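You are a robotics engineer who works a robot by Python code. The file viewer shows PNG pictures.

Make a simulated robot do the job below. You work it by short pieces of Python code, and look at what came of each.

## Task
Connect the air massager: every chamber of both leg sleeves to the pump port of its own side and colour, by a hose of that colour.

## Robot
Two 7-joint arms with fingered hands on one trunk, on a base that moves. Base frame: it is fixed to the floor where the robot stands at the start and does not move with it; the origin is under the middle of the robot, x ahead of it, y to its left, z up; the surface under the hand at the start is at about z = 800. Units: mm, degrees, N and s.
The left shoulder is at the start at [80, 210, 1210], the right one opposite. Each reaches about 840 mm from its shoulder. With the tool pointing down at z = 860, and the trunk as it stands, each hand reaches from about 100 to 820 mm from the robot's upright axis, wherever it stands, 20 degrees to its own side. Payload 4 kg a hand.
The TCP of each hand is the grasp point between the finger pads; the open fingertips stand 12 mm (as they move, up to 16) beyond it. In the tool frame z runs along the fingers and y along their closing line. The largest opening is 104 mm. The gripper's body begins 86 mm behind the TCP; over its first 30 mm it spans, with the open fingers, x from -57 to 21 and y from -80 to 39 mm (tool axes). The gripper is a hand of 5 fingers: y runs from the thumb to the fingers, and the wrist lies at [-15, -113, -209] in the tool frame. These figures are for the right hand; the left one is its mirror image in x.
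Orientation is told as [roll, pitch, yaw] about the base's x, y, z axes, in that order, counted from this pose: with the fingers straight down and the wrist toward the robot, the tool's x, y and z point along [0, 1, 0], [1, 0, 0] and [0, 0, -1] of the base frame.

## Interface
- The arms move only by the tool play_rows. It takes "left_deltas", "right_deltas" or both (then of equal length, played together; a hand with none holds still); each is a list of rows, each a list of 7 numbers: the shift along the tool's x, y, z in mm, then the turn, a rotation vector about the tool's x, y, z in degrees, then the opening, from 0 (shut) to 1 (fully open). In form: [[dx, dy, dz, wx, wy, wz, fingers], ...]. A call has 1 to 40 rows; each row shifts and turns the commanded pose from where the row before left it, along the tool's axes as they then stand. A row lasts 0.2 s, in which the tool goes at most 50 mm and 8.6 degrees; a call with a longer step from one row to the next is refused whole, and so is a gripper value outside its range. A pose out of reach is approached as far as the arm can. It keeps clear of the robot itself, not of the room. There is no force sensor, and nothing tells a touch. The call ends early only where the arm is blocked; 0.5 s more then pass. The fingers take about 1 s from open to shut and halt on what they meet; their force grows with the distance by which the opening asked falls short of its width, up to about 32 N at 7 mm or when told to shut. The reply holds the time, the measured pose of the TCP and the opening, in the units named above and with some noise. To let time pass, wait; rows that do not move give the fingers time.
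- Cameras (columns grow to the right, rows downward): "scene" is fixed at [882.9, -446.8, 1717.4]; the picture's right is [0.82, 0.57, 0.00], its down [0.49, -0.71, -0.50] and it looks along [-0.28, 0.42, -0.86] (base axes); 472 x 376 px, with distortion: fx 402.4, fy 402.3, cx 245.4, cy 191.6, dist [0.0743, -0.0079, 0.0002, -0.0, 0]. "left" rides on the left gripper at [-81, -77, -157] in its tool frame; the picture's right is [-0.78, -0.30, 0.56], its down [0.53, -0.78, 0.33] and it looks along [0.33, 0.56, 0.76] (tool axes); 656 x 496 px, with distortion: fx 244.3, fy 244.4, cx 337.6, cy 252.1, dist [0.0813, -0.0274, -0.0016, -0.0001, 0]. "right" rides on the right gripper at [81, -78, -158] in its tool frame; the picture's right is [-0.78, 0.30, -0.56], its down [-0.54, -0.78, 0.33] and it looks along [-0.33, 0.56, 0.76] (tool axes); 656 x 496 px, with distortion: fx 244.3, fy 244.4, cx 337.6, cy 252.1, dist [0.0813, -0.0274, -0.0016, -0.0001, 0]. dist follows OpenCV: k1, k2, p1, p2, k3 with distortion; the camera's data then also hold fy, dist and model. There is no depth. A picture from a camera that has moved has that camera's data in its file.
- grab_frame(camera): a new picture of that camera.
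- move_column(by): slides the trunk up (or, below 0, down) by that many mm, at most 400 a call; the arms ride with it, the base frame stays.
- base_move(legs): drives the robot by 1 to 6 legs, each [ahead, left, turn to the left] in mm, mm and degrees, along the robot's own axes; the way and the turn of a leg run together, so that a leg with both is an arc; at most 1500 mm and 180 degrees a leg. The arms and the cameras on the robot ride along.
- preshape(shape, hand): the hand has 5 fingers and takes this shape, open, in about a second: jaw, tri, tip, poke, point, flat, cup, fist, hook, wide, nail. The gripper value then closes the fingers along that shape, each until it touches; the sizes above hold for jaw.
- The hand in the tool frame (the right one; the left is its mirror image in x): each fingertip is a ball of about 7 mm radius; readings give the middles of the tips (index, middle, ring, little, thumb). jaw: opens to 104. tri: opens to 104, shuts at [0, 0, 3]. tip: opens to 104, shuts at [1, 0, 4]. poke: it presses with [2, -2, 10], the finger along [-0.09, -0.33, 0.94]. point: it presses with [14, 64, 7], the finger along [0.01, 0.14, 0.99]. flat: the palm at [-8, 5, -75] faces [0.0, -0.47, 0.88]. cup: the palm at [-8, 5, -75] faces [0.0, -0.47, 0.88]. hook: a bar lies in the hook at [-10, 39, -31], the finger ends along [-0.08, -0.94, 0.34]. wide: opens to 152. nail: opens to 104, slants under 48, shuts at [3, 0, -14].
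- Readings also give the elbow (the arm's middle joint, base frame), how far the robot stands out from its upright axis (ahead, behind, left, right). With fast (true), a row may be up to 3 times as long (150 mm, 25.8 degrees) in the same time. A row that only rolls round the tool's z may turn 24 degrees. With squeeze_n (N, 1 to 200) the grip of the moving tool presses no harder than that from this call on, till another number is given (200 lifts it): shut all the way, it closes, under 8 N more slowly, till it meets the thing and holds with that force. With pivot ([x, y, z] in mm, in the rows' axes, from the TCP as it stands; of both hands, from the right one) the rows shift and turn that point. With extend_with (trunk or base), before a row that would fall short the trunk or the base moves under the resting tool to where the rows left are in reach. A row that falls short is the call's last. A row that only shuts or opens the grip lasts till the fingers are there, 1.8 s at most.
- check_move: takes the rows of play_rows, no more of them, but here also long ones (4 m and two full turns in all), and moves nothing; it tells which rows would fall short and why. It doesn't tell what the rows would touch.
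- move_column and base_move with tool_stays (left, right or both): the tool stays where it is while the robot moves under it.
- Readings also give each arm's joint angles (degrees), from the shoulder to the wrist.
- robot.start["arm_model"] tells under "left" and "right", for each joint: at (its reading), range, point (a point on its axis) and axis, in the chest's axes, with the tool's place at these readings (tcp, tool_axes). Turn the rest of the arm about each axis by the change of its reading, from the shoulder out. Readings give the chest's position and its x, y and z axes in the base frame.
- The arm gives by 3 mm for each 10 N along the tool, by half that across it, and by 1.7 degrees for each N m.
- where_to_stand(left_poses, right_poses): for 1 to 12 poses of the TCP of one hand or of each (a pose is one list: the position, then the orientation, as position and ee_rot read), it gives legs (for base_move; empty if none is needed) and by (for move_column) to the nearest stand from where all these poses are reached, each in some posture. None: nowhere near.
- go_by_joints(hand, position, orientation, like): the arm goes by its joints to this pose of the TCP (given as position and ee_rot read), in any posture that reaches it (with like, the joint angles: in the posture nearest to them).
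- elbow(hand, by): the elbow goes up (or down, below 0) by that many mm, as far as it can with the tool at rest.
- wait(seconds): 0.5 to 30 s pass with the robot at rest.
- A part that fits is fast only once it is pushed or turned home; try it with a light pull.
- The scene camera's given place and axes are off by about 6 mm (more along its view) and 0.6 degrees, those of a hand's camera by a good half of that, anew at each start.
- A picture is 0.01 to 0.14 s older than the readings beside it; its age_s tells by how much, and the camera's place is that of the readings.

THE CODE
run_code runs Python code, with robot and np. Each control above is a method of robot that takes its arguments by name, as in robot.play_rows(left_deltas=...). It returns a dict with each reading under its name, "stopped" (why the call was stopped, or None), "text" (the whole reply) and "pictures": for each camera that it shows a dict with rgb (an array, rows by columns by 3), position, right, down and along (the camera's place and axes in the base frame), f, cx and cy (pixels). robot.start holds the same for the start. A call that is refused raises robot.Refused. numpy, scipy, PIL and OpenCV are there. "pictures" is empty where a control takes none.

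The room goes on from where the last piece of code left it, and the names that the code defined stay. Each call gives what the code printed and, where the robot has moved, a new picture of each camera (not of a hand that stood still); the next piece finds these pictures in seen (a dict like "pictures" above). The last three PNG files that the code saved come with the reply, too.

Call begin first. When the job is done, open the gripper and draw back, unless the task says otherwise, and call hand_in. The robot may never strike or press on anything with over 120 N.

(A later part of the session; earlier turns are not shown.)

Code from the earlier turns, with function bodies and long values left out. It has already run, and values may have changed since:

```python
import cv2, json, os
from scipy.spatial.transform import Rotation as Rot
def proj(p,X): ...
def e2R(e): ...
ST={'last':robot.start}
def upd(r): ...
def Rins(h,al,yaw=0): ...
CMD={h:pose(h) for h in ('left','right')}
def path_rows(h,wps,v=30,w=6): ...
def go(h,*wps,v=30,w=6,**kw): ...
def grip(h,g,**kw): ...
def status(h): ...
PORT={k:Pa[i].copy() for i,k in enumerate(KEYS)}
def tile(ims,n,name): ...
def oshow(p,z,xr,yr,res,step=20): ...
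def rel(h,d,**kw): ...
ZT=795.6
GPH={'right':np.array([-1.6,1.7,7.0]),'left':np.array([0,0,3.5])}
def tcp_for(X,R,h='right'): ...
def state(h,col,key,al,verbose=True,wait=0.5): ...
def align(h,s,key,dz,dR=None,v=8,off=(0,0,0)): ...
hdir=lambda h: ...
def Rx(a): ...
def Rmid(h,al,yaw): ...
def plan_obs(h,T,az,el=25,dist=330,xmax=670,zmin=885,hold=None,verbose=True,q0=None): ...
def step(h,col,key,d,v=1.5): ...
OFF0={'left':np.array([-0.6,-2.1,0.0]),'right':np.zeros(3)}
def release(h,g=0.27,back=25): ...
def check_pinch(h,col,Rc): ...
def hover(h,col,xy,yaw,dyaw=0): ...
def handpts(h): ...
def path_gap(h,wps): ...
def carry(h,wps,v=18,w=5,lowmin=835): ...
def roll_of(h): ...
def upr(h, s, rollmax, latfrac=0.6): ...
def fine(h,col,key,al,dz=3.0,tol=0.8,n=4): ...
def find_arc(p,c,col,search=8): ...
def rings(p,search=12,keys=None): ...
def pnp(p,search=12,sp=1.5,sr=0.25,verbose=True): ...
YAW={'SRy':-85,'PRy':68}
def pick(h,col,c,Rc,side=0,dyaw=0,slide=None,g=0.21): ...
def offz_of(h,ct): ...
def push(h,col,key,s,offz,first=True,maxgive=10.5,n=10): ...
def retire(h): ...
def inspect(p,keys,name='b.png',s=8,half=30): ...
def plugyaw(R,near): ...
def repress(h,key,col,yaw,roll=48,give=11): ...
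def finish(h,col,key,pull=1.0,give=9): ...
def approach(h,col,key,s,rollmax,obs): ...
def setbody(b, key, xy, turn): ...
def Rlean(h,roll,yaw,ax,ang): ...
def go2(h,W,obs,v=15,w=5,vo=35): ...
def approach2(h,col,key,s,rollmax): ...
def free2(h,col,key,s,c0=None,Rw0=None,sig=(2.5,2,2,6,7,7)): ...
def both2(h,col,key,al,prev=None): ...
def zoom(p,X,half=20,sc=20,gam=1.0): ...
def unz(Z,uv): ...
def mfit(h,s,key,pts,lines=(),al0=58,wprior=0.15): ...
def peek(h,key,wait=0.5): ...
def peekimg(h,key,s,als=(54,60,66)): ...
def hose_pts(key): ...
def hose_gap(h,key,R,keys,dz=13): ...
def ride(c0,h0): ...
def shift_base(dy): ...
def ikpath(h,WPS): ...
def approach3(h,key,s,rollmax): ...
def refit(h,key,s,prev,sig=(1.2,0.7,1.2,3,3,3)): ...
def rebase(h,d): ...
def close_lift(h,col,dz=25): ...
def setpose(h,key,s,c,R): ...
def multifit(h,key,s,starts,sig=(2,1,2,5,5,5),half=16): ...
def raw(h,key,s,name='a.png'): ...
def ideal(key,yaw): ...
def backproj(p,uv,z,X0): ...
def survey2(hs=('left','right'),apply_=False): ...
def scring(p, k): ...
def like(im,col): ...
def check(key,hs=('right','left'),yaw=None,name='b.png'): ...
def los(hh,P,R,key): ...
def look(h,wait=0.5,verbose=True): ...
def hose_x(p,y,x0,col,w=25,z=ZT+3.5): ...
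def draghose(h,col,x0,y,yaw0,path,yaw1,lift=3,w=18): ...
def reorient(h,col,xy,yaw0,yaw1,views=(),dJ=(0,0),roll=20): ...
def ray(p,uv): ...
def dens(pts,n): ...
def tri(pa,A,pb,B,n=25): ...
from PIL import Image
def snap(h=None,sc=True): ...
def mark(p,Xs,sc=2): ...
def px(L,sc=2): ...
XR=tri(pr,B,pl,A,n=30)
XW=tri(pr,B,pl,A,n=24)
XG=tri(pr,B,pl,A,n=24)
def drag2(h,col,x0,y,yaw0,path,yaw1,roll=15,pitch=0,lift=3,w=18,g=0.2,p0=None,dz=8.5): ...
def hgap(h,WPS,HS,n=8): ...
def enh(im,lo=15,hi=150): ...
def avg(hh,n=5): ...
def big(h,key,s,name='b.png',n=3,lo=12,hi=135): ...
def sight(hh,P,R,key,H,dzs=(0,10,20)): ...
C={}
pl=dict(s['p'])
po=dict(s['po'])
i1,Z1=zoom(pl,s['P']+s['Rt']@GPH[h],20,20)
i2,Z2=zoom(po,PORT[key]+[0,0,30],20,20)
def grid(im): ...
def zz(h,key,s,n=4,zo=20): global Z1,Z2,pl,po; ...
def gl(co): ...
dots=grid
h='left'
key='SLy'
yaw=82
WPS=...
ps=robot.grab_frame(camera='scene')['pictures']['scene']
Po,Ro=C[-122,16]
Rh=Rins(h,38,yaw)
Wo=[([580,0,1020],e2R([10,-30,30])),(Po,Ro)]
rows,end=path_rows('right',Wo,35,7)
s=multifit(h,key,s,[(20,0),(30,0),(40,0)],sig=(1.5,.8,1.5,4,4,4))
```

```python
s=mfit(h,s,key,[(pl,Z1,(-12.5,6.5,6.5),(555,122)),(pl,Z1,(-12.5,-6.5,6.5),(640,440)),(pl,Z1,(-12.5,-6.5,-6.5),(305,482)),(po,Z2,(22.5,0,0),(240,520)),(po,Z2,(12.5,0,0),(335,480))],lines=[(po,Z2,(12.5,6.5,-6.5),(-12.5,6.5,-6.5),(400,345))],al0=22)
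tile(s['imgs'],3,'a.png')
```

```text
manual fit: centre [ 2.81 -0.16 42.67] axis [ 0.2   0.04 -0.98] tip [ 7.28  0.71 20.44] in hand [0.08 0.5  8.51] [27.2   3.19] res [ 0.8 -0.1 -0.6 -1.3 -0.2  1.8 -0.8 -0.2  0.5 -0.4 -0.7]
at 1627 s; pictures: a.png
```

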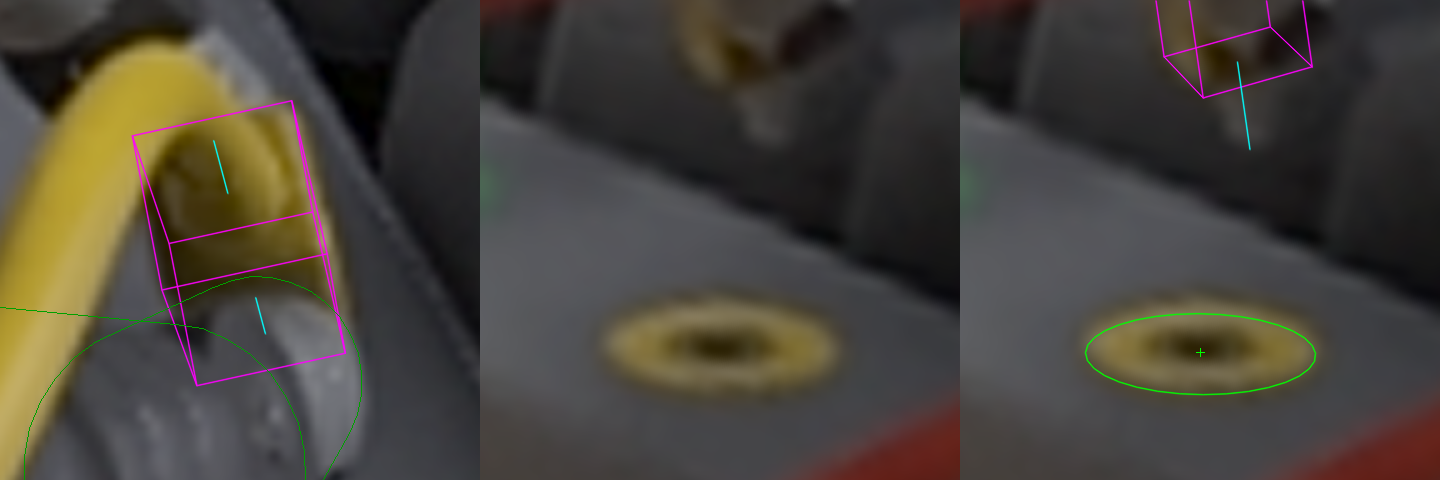

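```python
prev=dict(s); ST['oz']=offz_of(h,s['ct'])
align(h,s,key,3.5,upr(h,s,60,0.5) if False else Rot.from_rotvec(np.radians(-8)*np.cross([0,0,-1],hdir(h))).as_matrix(),v=6)
s=peek(h,key); s=refit(h,key,s,prev,sig=(1.2,.7,1.2,3,5,3)); big(h,key,s,n=2); status(h)
```

```text
pinch-port [-4.26 -2.76 30.13] give [ 1.99 -1.8   0.16] index [-1.6, 9.9, 4.5] thumb [1.3, -12.9, 3.4] e [-30.28  -0.09  81.83]
free fit: centre [-1.68 -3.18 27.31] axis [ 0.1   0.06 -0.99] tip [ 0.58 -1.92  4.76] in hand [-0.23  0.54  8.46] [25.05  3.87] (0.43, 0.5)
left [726.7 292.9 859.8] [-30.3  -0.1  82. ] w 4.9 q [-11.7  35.7 -20.   67.8 -33.6 -89.7 117.9] el [341.4 345.3 954.1] err [-0.62 -0.1  -0.26] [ 0.06 -0.31 -0.  ]
at 1638 s; pictures: scene, left, b.png
```

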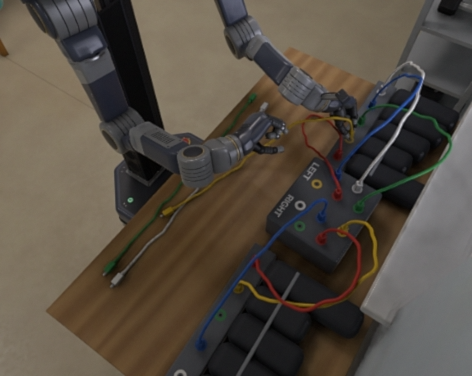

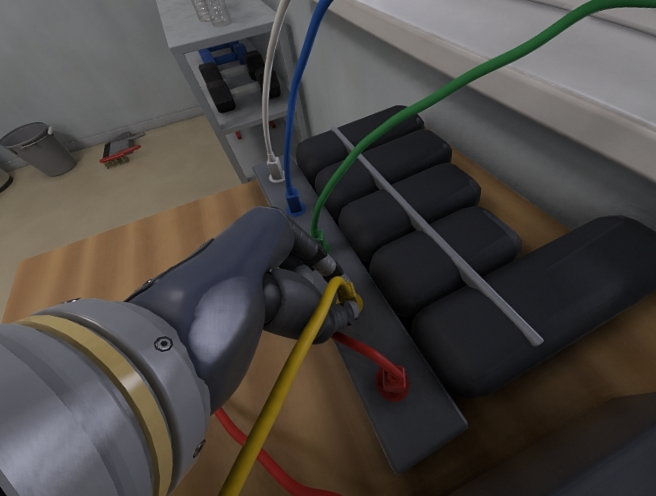

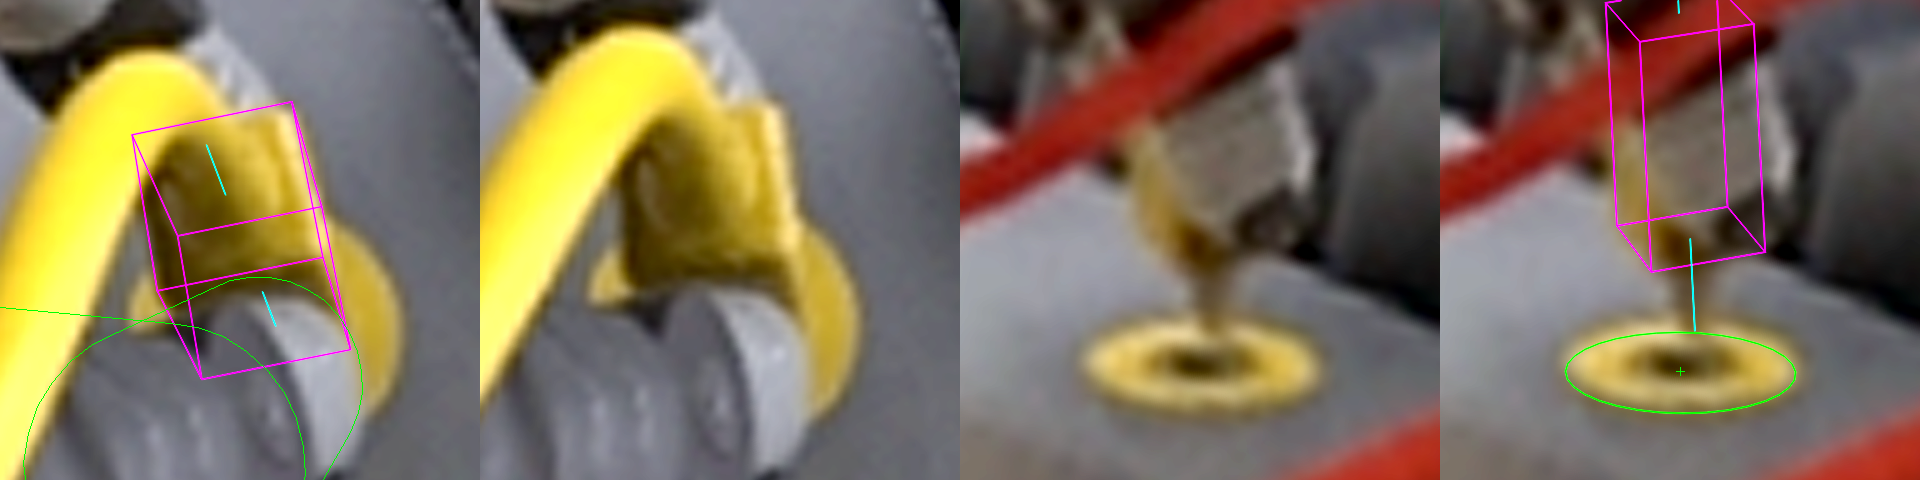

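```python
ST['oz']=offz_of(h,s['ct']); OFF0[h]=s['P']-CMD[h][0]; print(ST['oz'])
rel(h,[-0.8,1.8,-1.5],v=1.5); rel(h,[0,0,-4.5],v=1.5)
s=step(h,'y',key,[1.5,0.8,-1.5],v=1); big(h,key,s,n=2)
```

```text
-2.836467887538157
in hole: gap -1.3 centre [ 0.63 -1.07] in hand [ 6.06  1.65 17.89] cands [(0.312, -1.3), (0.308, -1.5)]
   pinch-port [-1.46 -1.88 25.33] give [ 2.1  -1.73  2.7 ]
at 1651 s; pictures: scene, left, b.png
```

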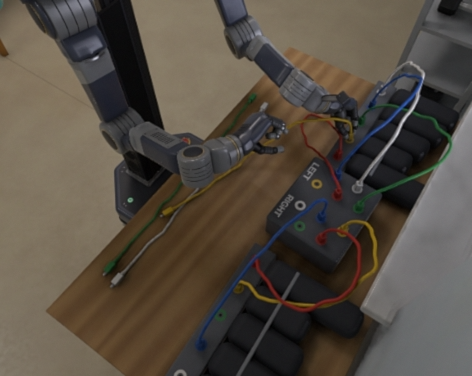

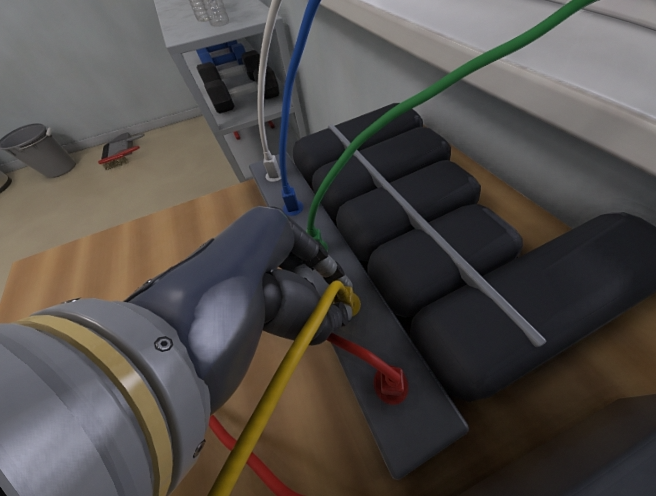

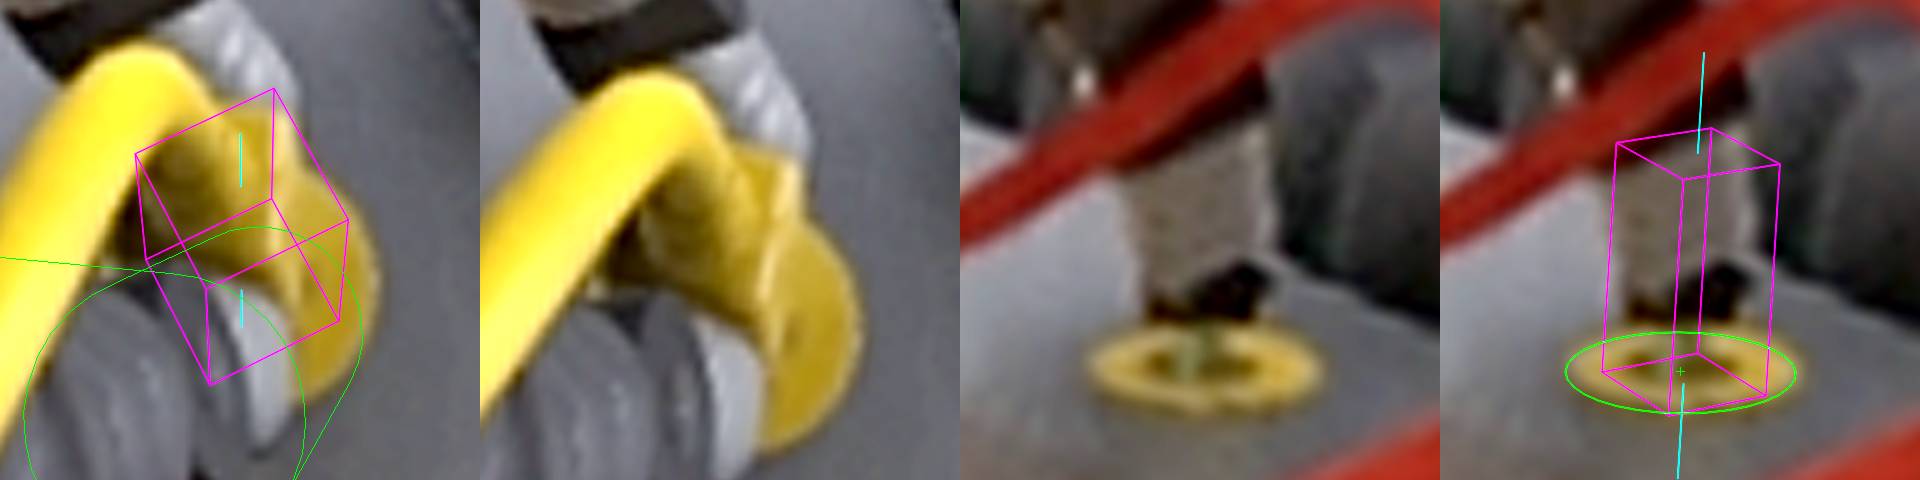

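```python
s=peek(h,key,wait=0); zz(h,key,s,n=1,zo=12); status(h)
```

```text
pinch-port [-1.44 -1.92 25.32] give [ 2.12 -1.76  2.69] index [-1.7, 8.7, 4.3] thumb [6.8, -12.2, 1.5] e [-30.31  -0.26  81.62]
left [729.9 294.4 856. ] [-30.1  -0.3  81.8] w 2.6 q [-11.5  35.8 -19.9  66.6 -33.6 -88.6 118.1] el [342.6 347.  953.4] err [ 1.88 -1.2   3.44] [ 0.28 -0.14 -0.2 ]
at 1656 s; pictures: a.png
```

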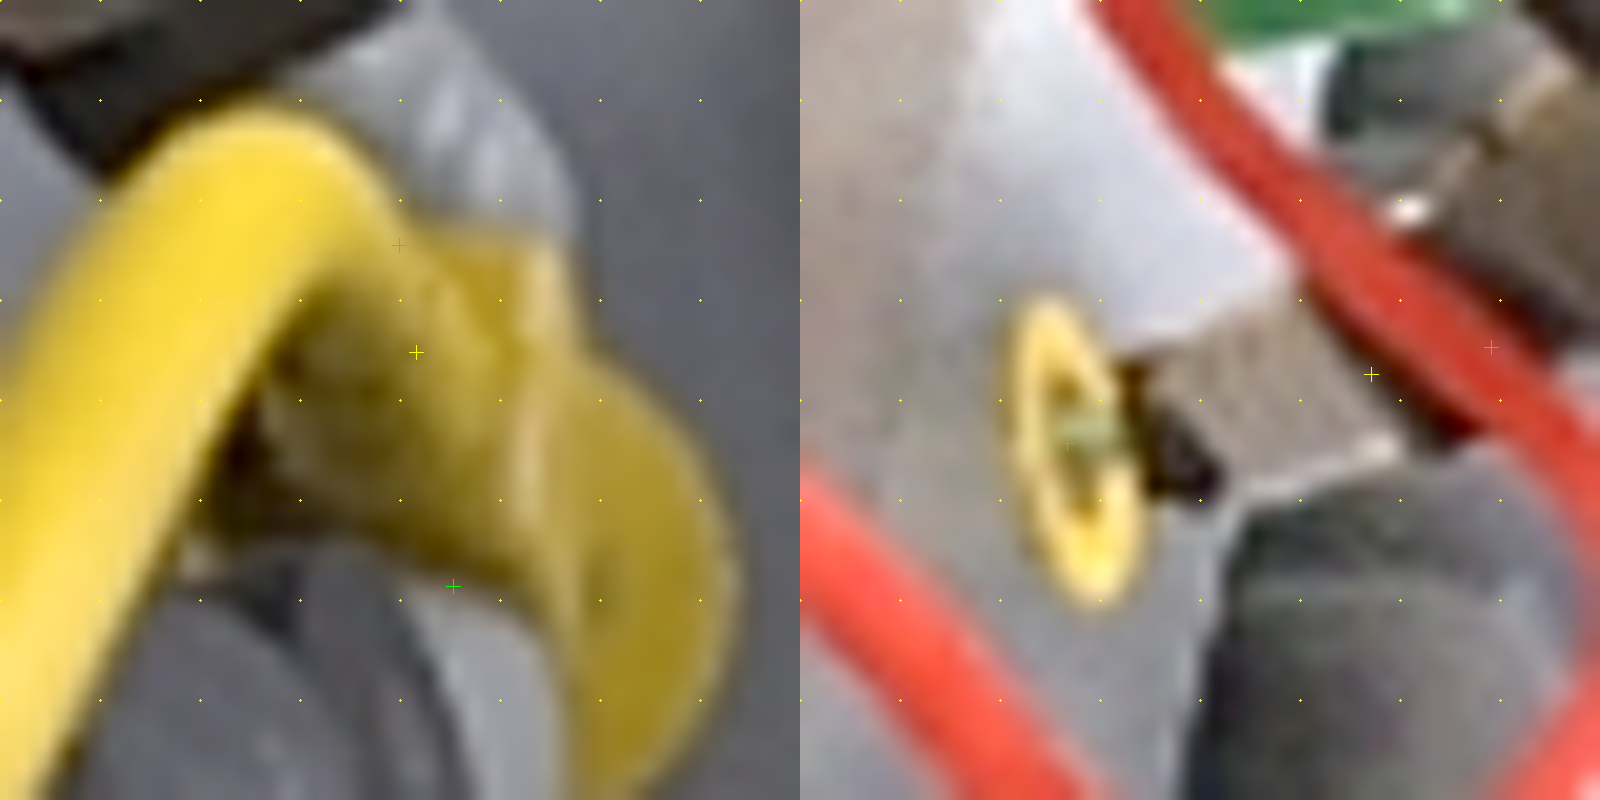

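```python
rel(h,[1.5,4.0,-0.5],v=2.5); rel(h,[0,0.5,-2.0],v=2.5)
s=peek(h,key,wait=0.5); pl,po=s['p'],s['po']
def zq(h,key,s,zo=12,name='a.png'):
    global pl,po,Z1,Z2
    pl,po=s['p'],s['po']
    i1,Z1=zoom(pl,s['P']+s['Rt']@GPH[h],20,20); i2,Z2=zoom(po,PORT[key]+[0,0,zo],20,20)
    for im,p,Z in ((i1,pl,Z1),(i2,po,Z2)):
        for dz,col in ((0,(0,255,0)),(25,(0,255,255)),(35,(255,0,255))):
            u=(proj(p,PORT[key]+[0,0,dz])-Z[:2]+0.5)*Z[2]; cv2.drawMarker(im,tuple(np.round(u).astype(int).ravel()),col,cv2.MARKER_CROSS,14,1)
    Image.fromarray(np.hstack([dots(i1),dots(i2)])).save(name)
zq(h,key,s)
```

```text
pinch-port [-1.01 -1.22 24.67] give [ 1.04 -5.56  4.53] index [-1.7, 8.7, 4.3] thumb [6.8, -12.2, 1.5] e [-30.39  -0.03  81.8 ]
at 1663 s; pictures: scene, a.png
```

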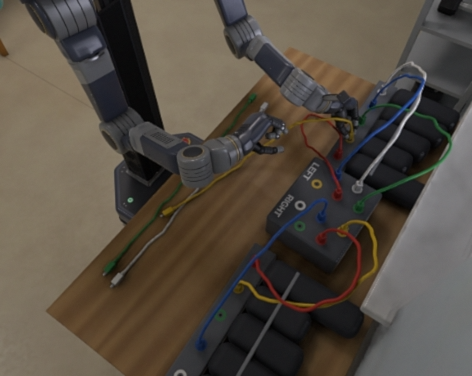

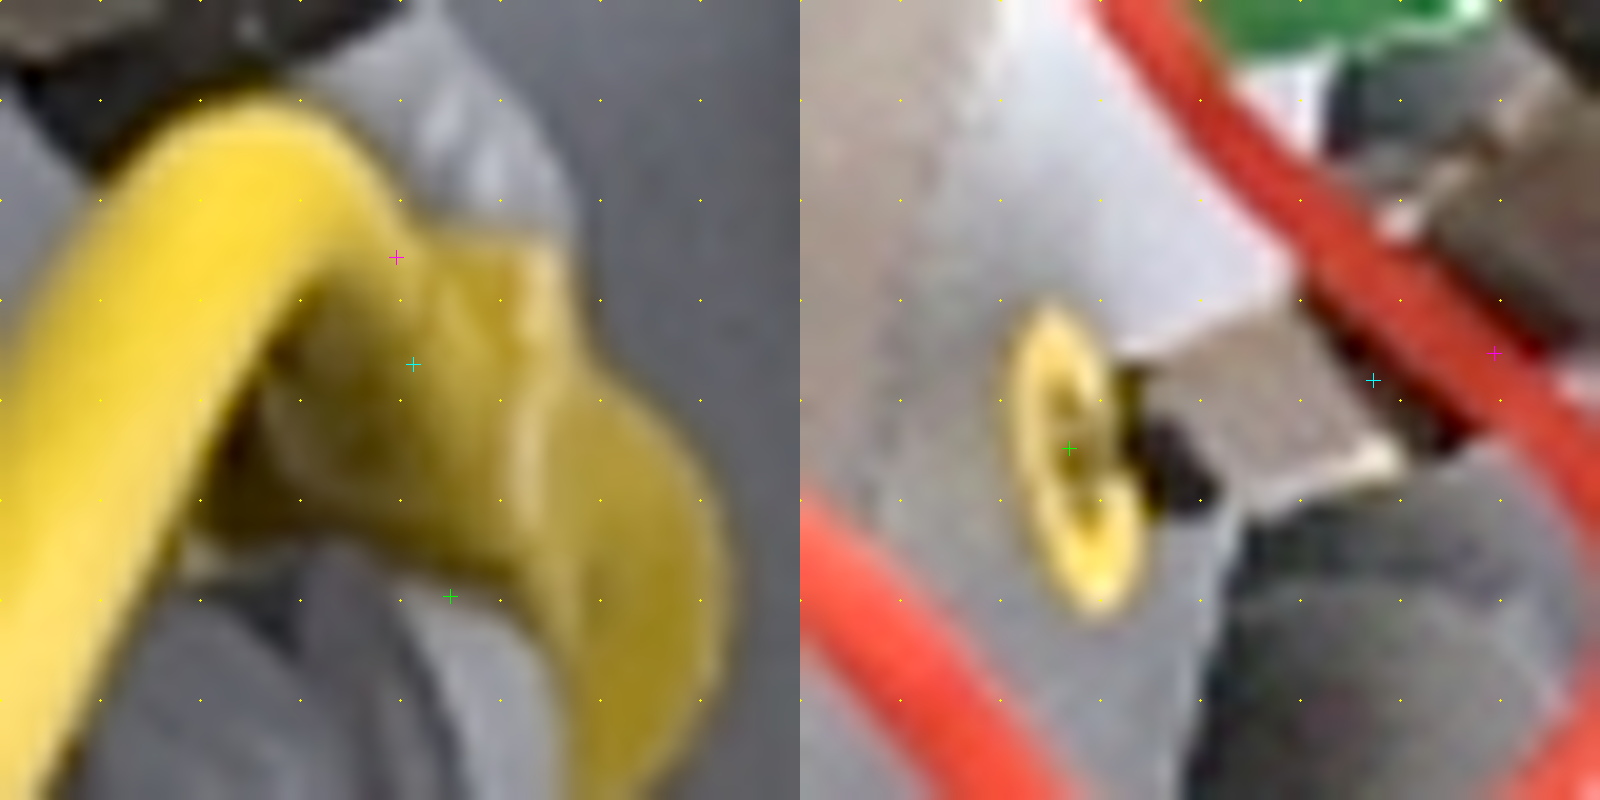

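```python
rel(h,[0,-2.0,2.5],v=2.5)
grip(h,0,squeeze_n=4)
s=peek(h,key,wait=0.5); zq(h,key,s)
```

```text
pinch-port [-0.63 -0.31 24.79] give [ 1.43 -2.67  2.16] index [-1.2, 10.3, 5.2] thumb [4.2, -13.9, 3.1] e [-30.18  -0.24  82.  ]
at 1668 s; pictures: scene, a.png
```

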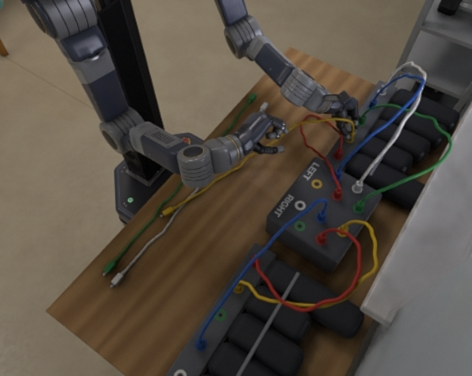

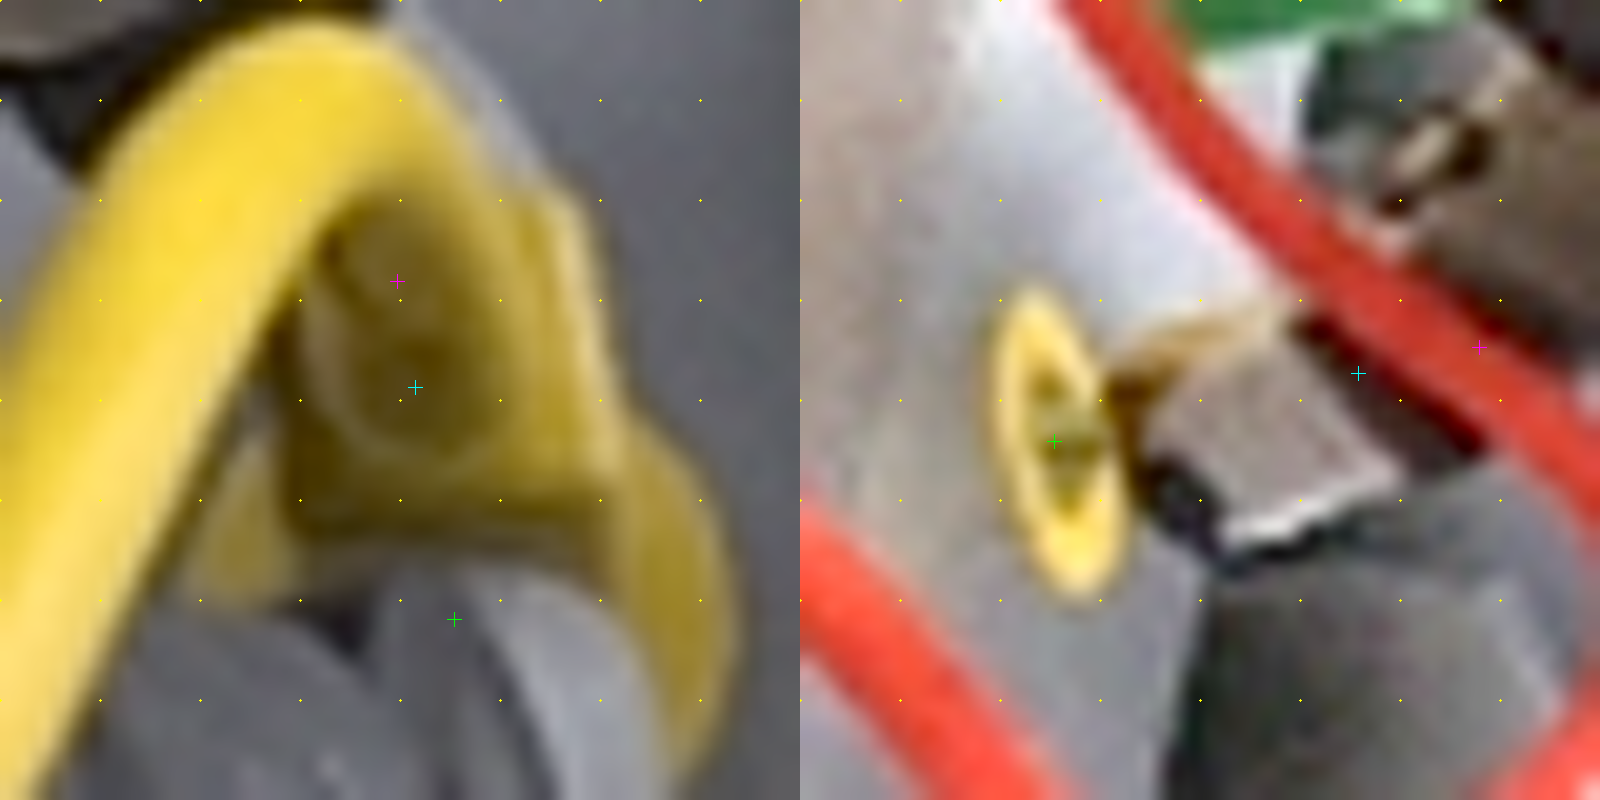

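```python
grip(h,0,squeeze_n=18)
rel(h,[0,0,-4.0],v=4); s=peek(h,key,wait=0.5)
zq(h,key,s,name='b.png')
```

```text
pinch-port [-0.88 -0.99 23.81] give [ 1.18 -3.33  5.18] index [-2.2, 8.9, 5.0] thumb [4.6, -12.4, 3.6] e [-30.35  -0.1   81.88]
at 1670 s; pictures: scene, b.png
```

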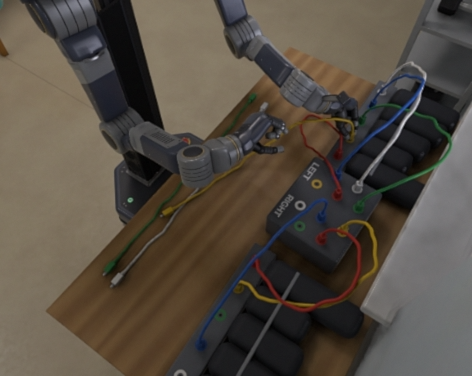

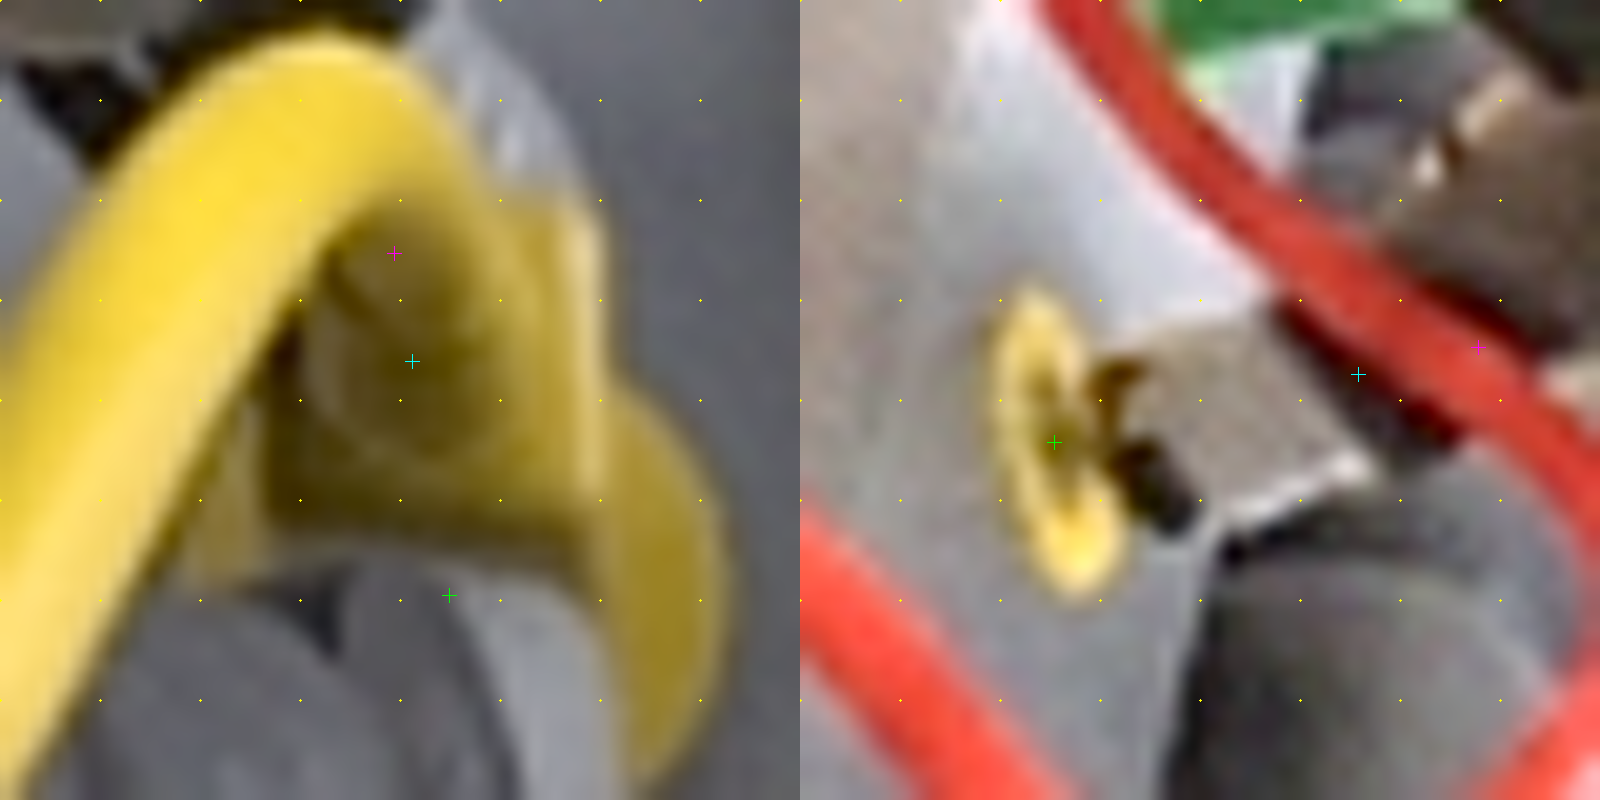

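```python
grip(h,0,squeeze_n=24)
rel(h,[0,0.5,-4.0],v=4); s=peek(h,key,wait=0.5)
zq(h,key,s,name='b.png')
```

```text
pinch-port [ 0.2  -1.17 22.34] give [ 2.24 -4.02  7.69] index [-0.8, 8.0, 6.1] thumb [5.3, -12.2, 2.7] e [-30.59  -0.27  81.88]
at 1672 s; pictures: scene, b.png
```

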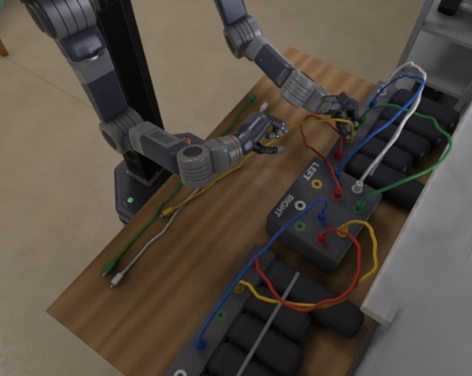

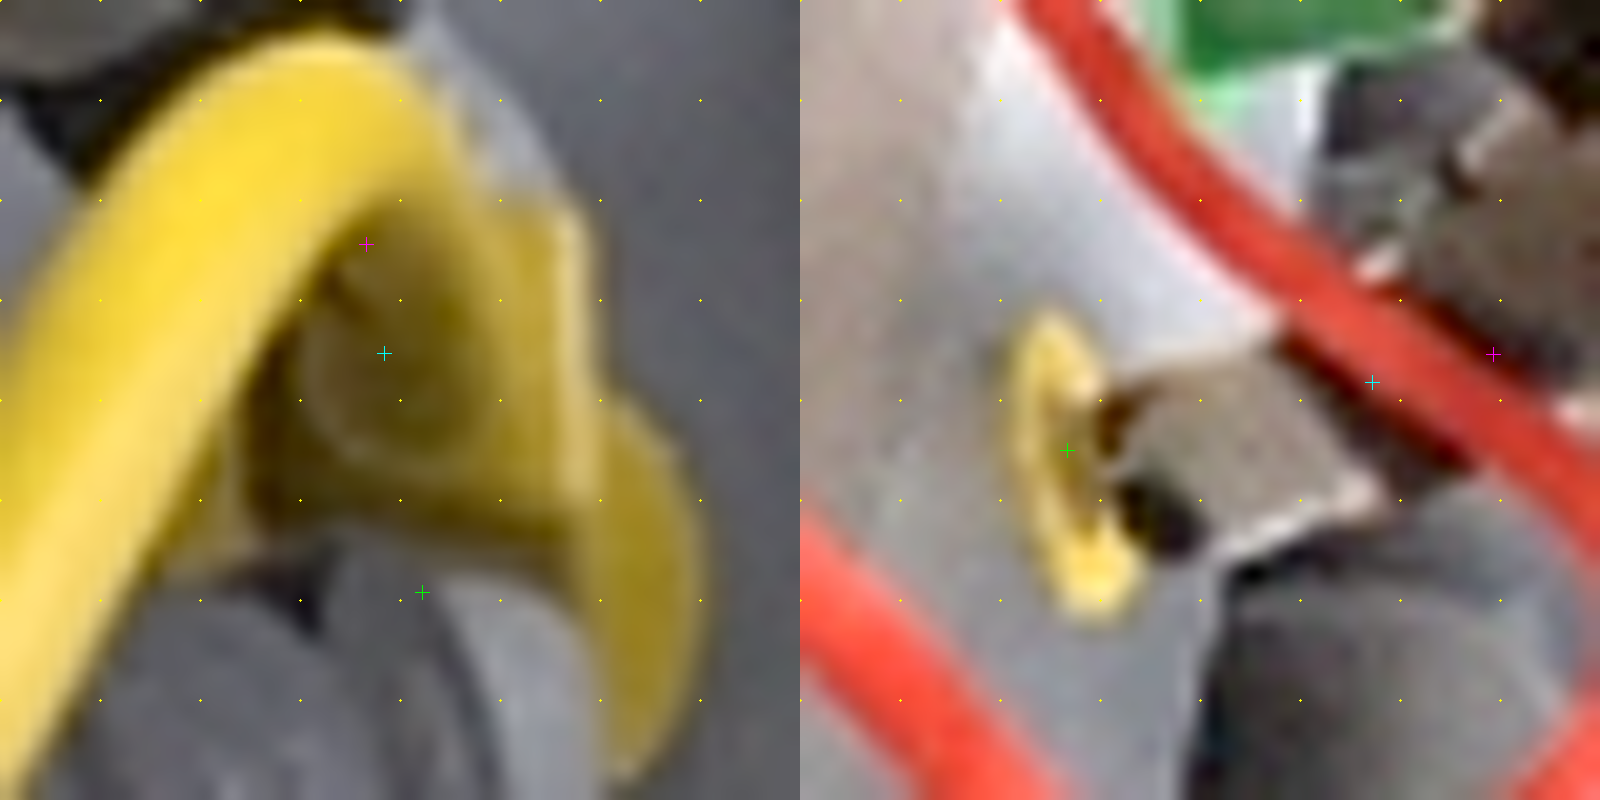

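```python
rel(h,[-1.0,2.8,-1.0],v=3); s=peek(h,key,wait=0.5)
zq(h,key,s,name='b.png')
```

```text
pinch-port [-0.57 -0.1  21.73] give [ 2.45 -5.74  8.09] index [-0.8, 8.0, 6.1] thumb [4.9, -13.0, 2.7] e [-30.7   -0.21  81.75]
at 1673 s; pictures: scene, b.png
```

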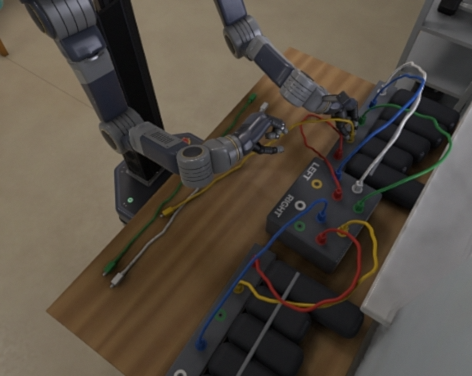

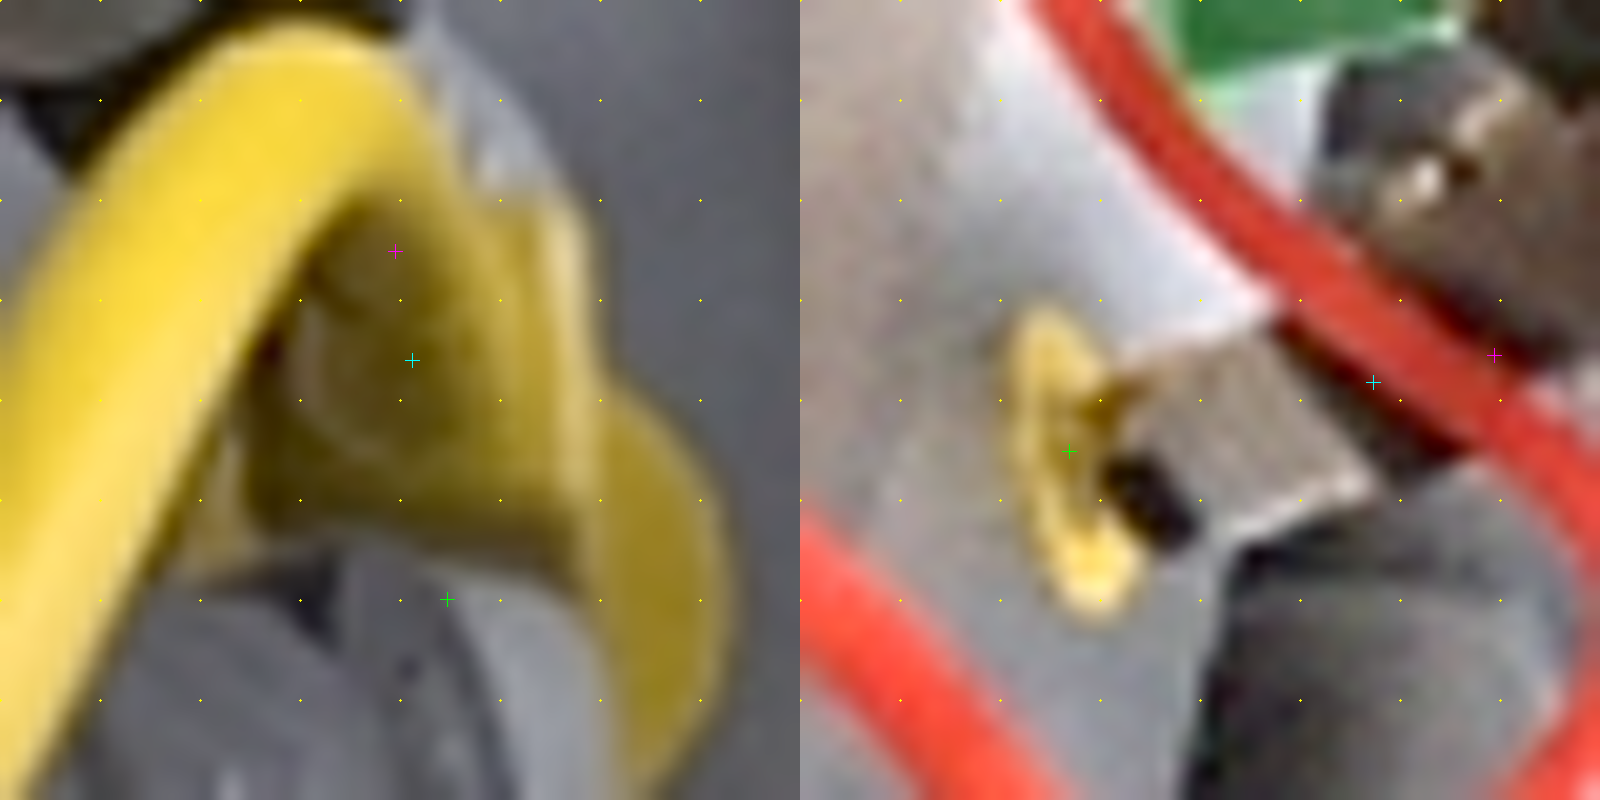

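```python
rel(h,[0,0.5,-2.5],v=3); s=peek(h,key,wait=0.5)
zq(h,key,s,name='b.png')
```

```text
pinch-port [-0.74  0.43 17.81] give [ 2.3  -5.71  6.66] index [-0.8, 8.0, 6.1] thumb [4.9, -13.0, 2.7] e [-30.64  -0.18  81.76]
at 1674 s; pictures: scene, left, b.png
```

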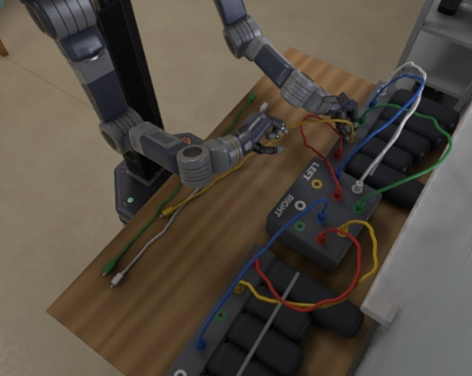

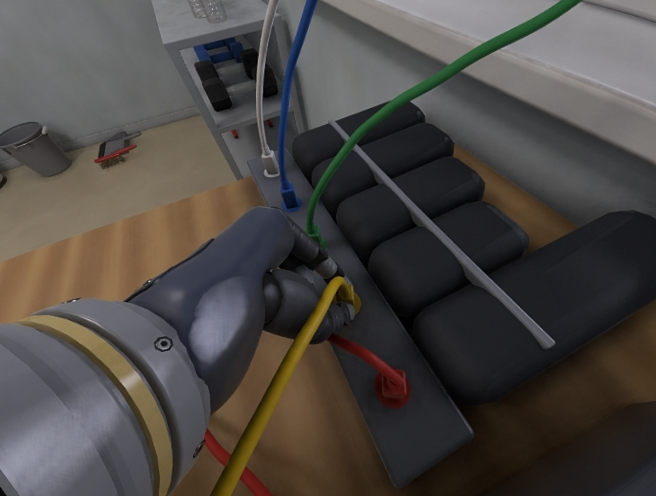

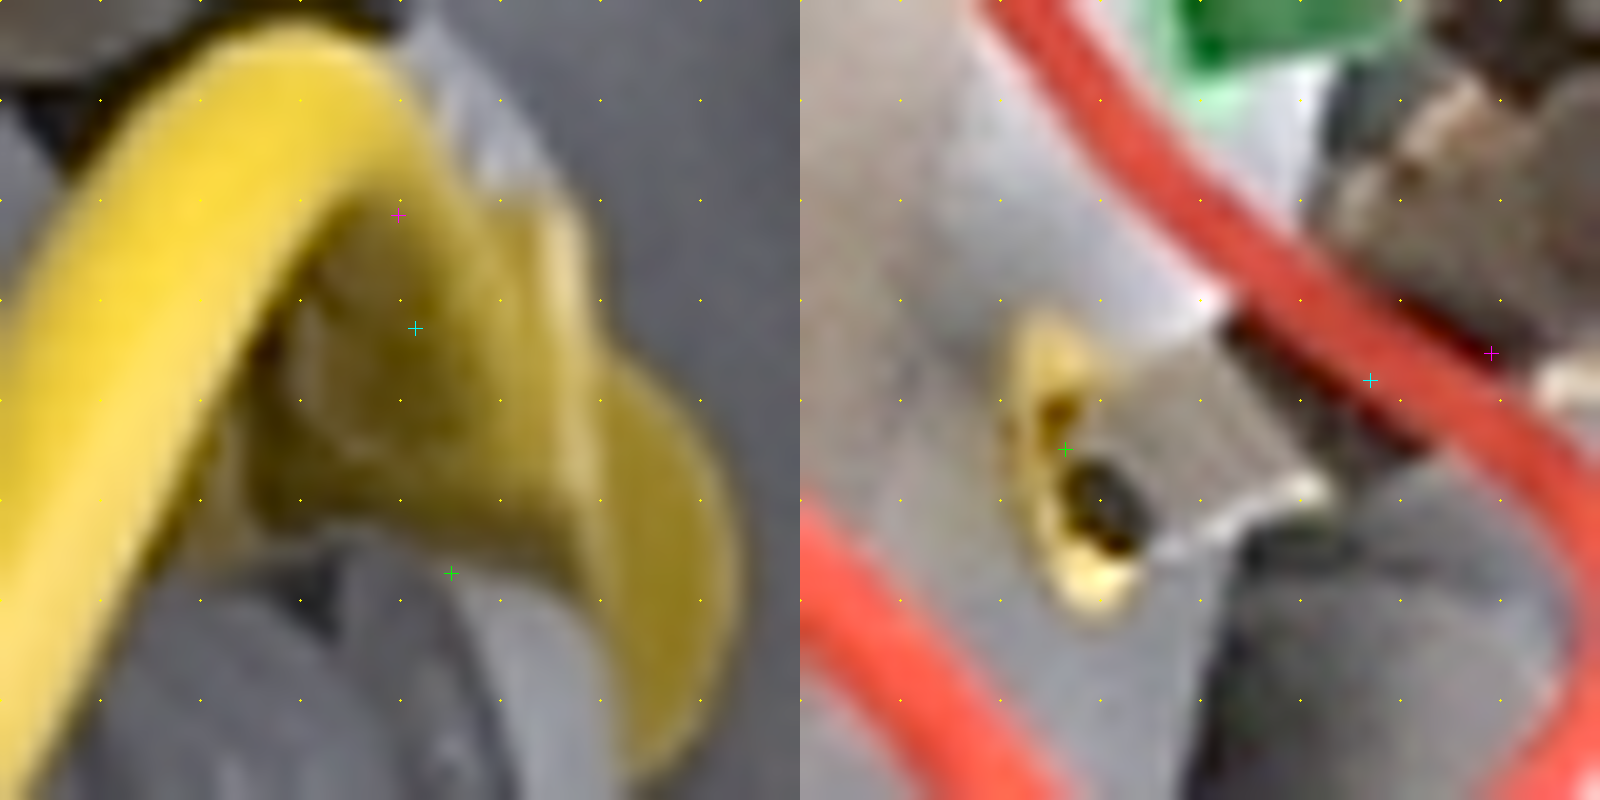

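```python
rel(h,[0.8,-2.0,-2.5],v=3); s=peek(h,key,wait=0.5)
print(path_gap(h,[(CMD[h][0]-70*hdir(h)+[0,0,59],CMD[h][1])]))
rel('right',[-5,-30,0],v=15)
finish(h,'y',key); check(key,name='a.png')
```

```text
pinch-port [-0.23  0.23 17.4 ] give [ 2.   -3.91  8.75] index [-0.8, 8.0, 6.1] thumb [4.9, -13.0, 2.7] e [-30.76  -0.2   81.82]
(51, 883)
press 17.4/8.7  pull 19.1/-0.3  press 18.1/9.7 (pinch height/give)
pnp left SLr~ SLy~ SLg~ SLb~ SLw~ shift [-0.45 -3.22 -0.04] rot [-0.33 -0.08 -0.33] rms 0.14
left true tcp [661.4  304.43 906.75] [-30.13  -0.22  82.18] off [ 1.41 -5.21  0.78]
pnp: no rings
  (usual correction)
right true tcp [617.86  60.45 965.69] [-48.45 -28.78 109.55] off [-2.88 -0.62  1.85]
SLy gap 1.7 centre [-0.91  0.25] axis [ 0.02  0.01 -1.  ] score 0.39
at 1686 s; pictures: scene, right, left, b.png, a.png
```

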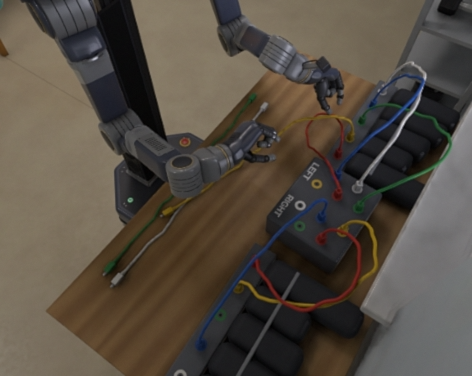

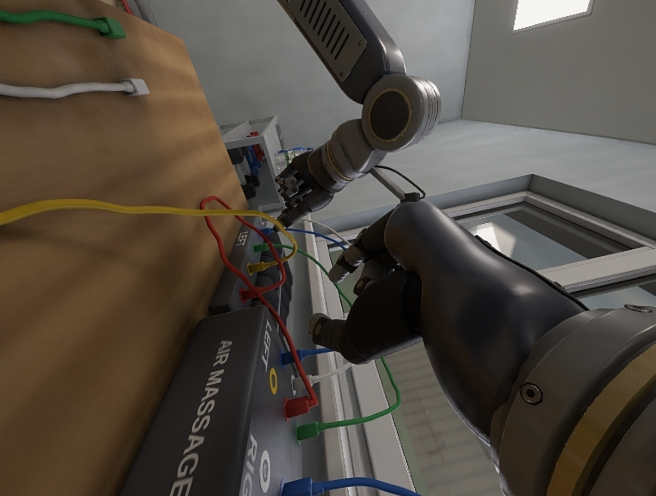

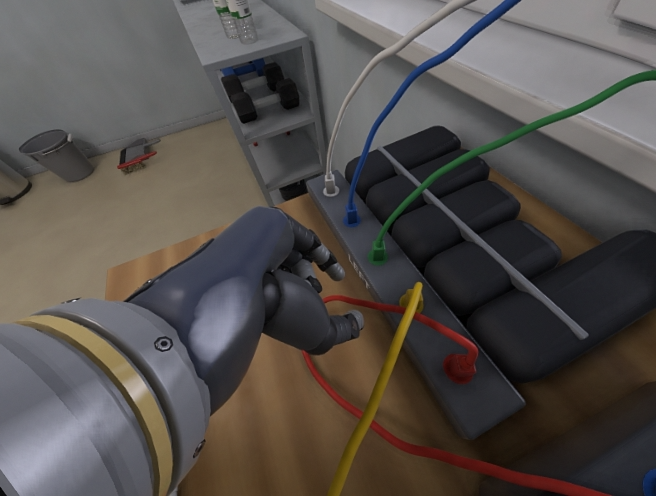

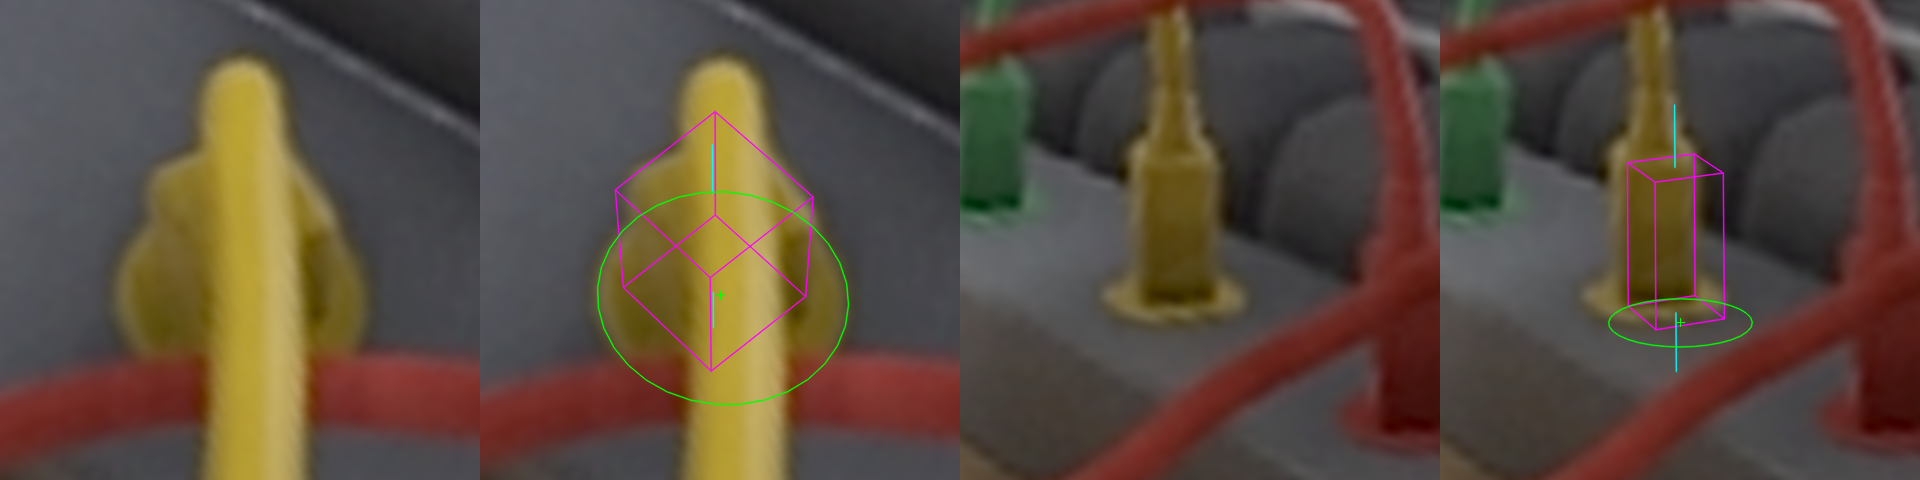

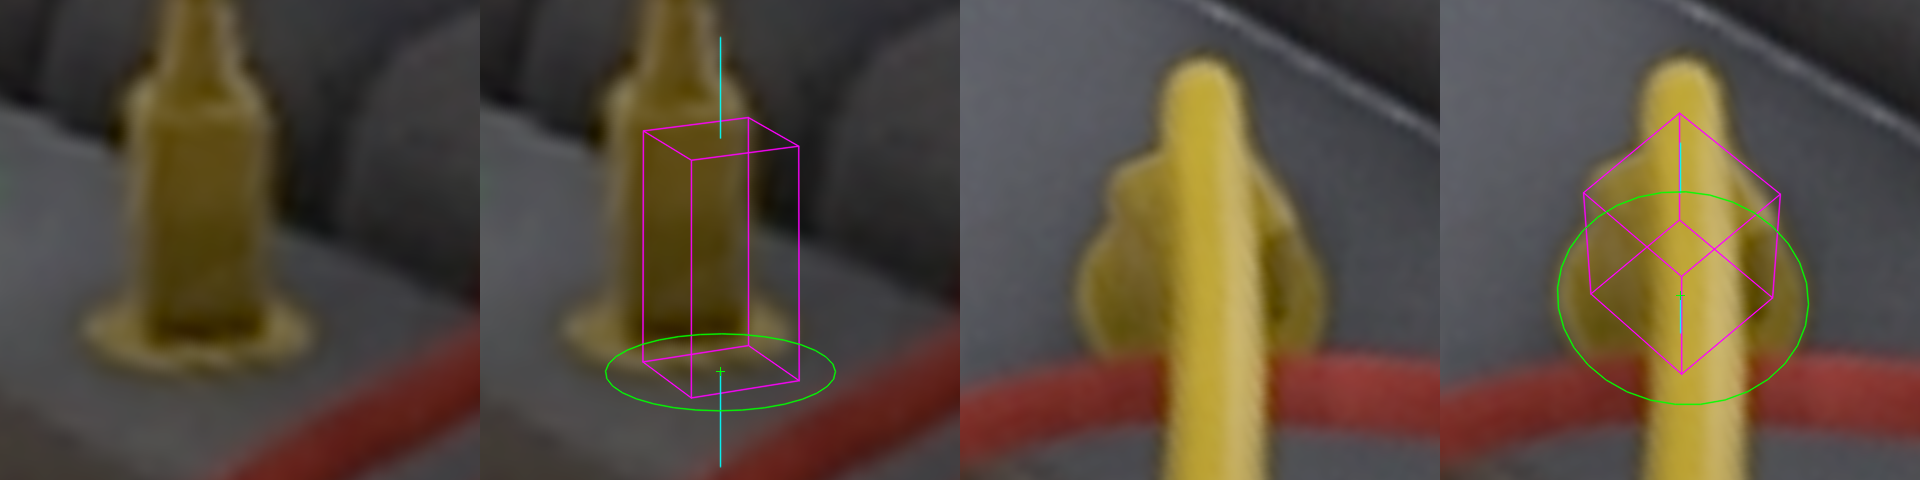

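```python
YAW['SLy']=60
go('left',([620,360,1000],Rins('left',35,55)),([520,520,1040],Rins('left',35,10)),v=25,w=7); status('left')
go('right',([580,0,1020],e2R([10,-30,30])),([520,-170,980],e2R([0,0,0])),v=25,w=7); status('right')
p0=look('right'); Image.fromarray(oshow(p0,ZT+5,(390,630),(-260,100),0.3)).save('a.png'); survey2()
```

```text
left [ 520.6  519.6 1040.5] [-34.7   0.   10. ] w 29.9 q [  52.2   35.4    0.   107.2   55.7 -115.8    7.4] el [279.7 497.8 953.3] err [ 0.6 -0.4  0.5] [0.3  0.05 0.  ]
right [ 521.2 -167.3  981.4] [-0.1  0.2  0.5] w 27.9 q [  31.6   25.3    0.5  121.3   20.1 -112.9  -19. ] el [ 283.5 -106.2  931.3] err [1.2 2.7 1.4] [-0.1  0.2  0.5]
pnp right PLy PRg PRw PLg~ PLr~ PRy~ PRr~ PRb~ SRr~ SRy~ shift [-1.8   0.71 -0.05] rot [ 0.1  -0.04 -0.03] rms 0.15
right true tcp [ 520.72 -166.93  981.12] [-0.11  0.18  0.64] off [0.72 3.07 1.12]
left few pump rings
right ['PLy', 'PRg', 'PRw', 'PLg', 'PLr', 'PRy', 'PRr', 'PRb'] SRr~(-0.9,-0.1) SRy~(-0.9,-0.2)
at 1695 s; pictures: scene, right, left, a.png
```

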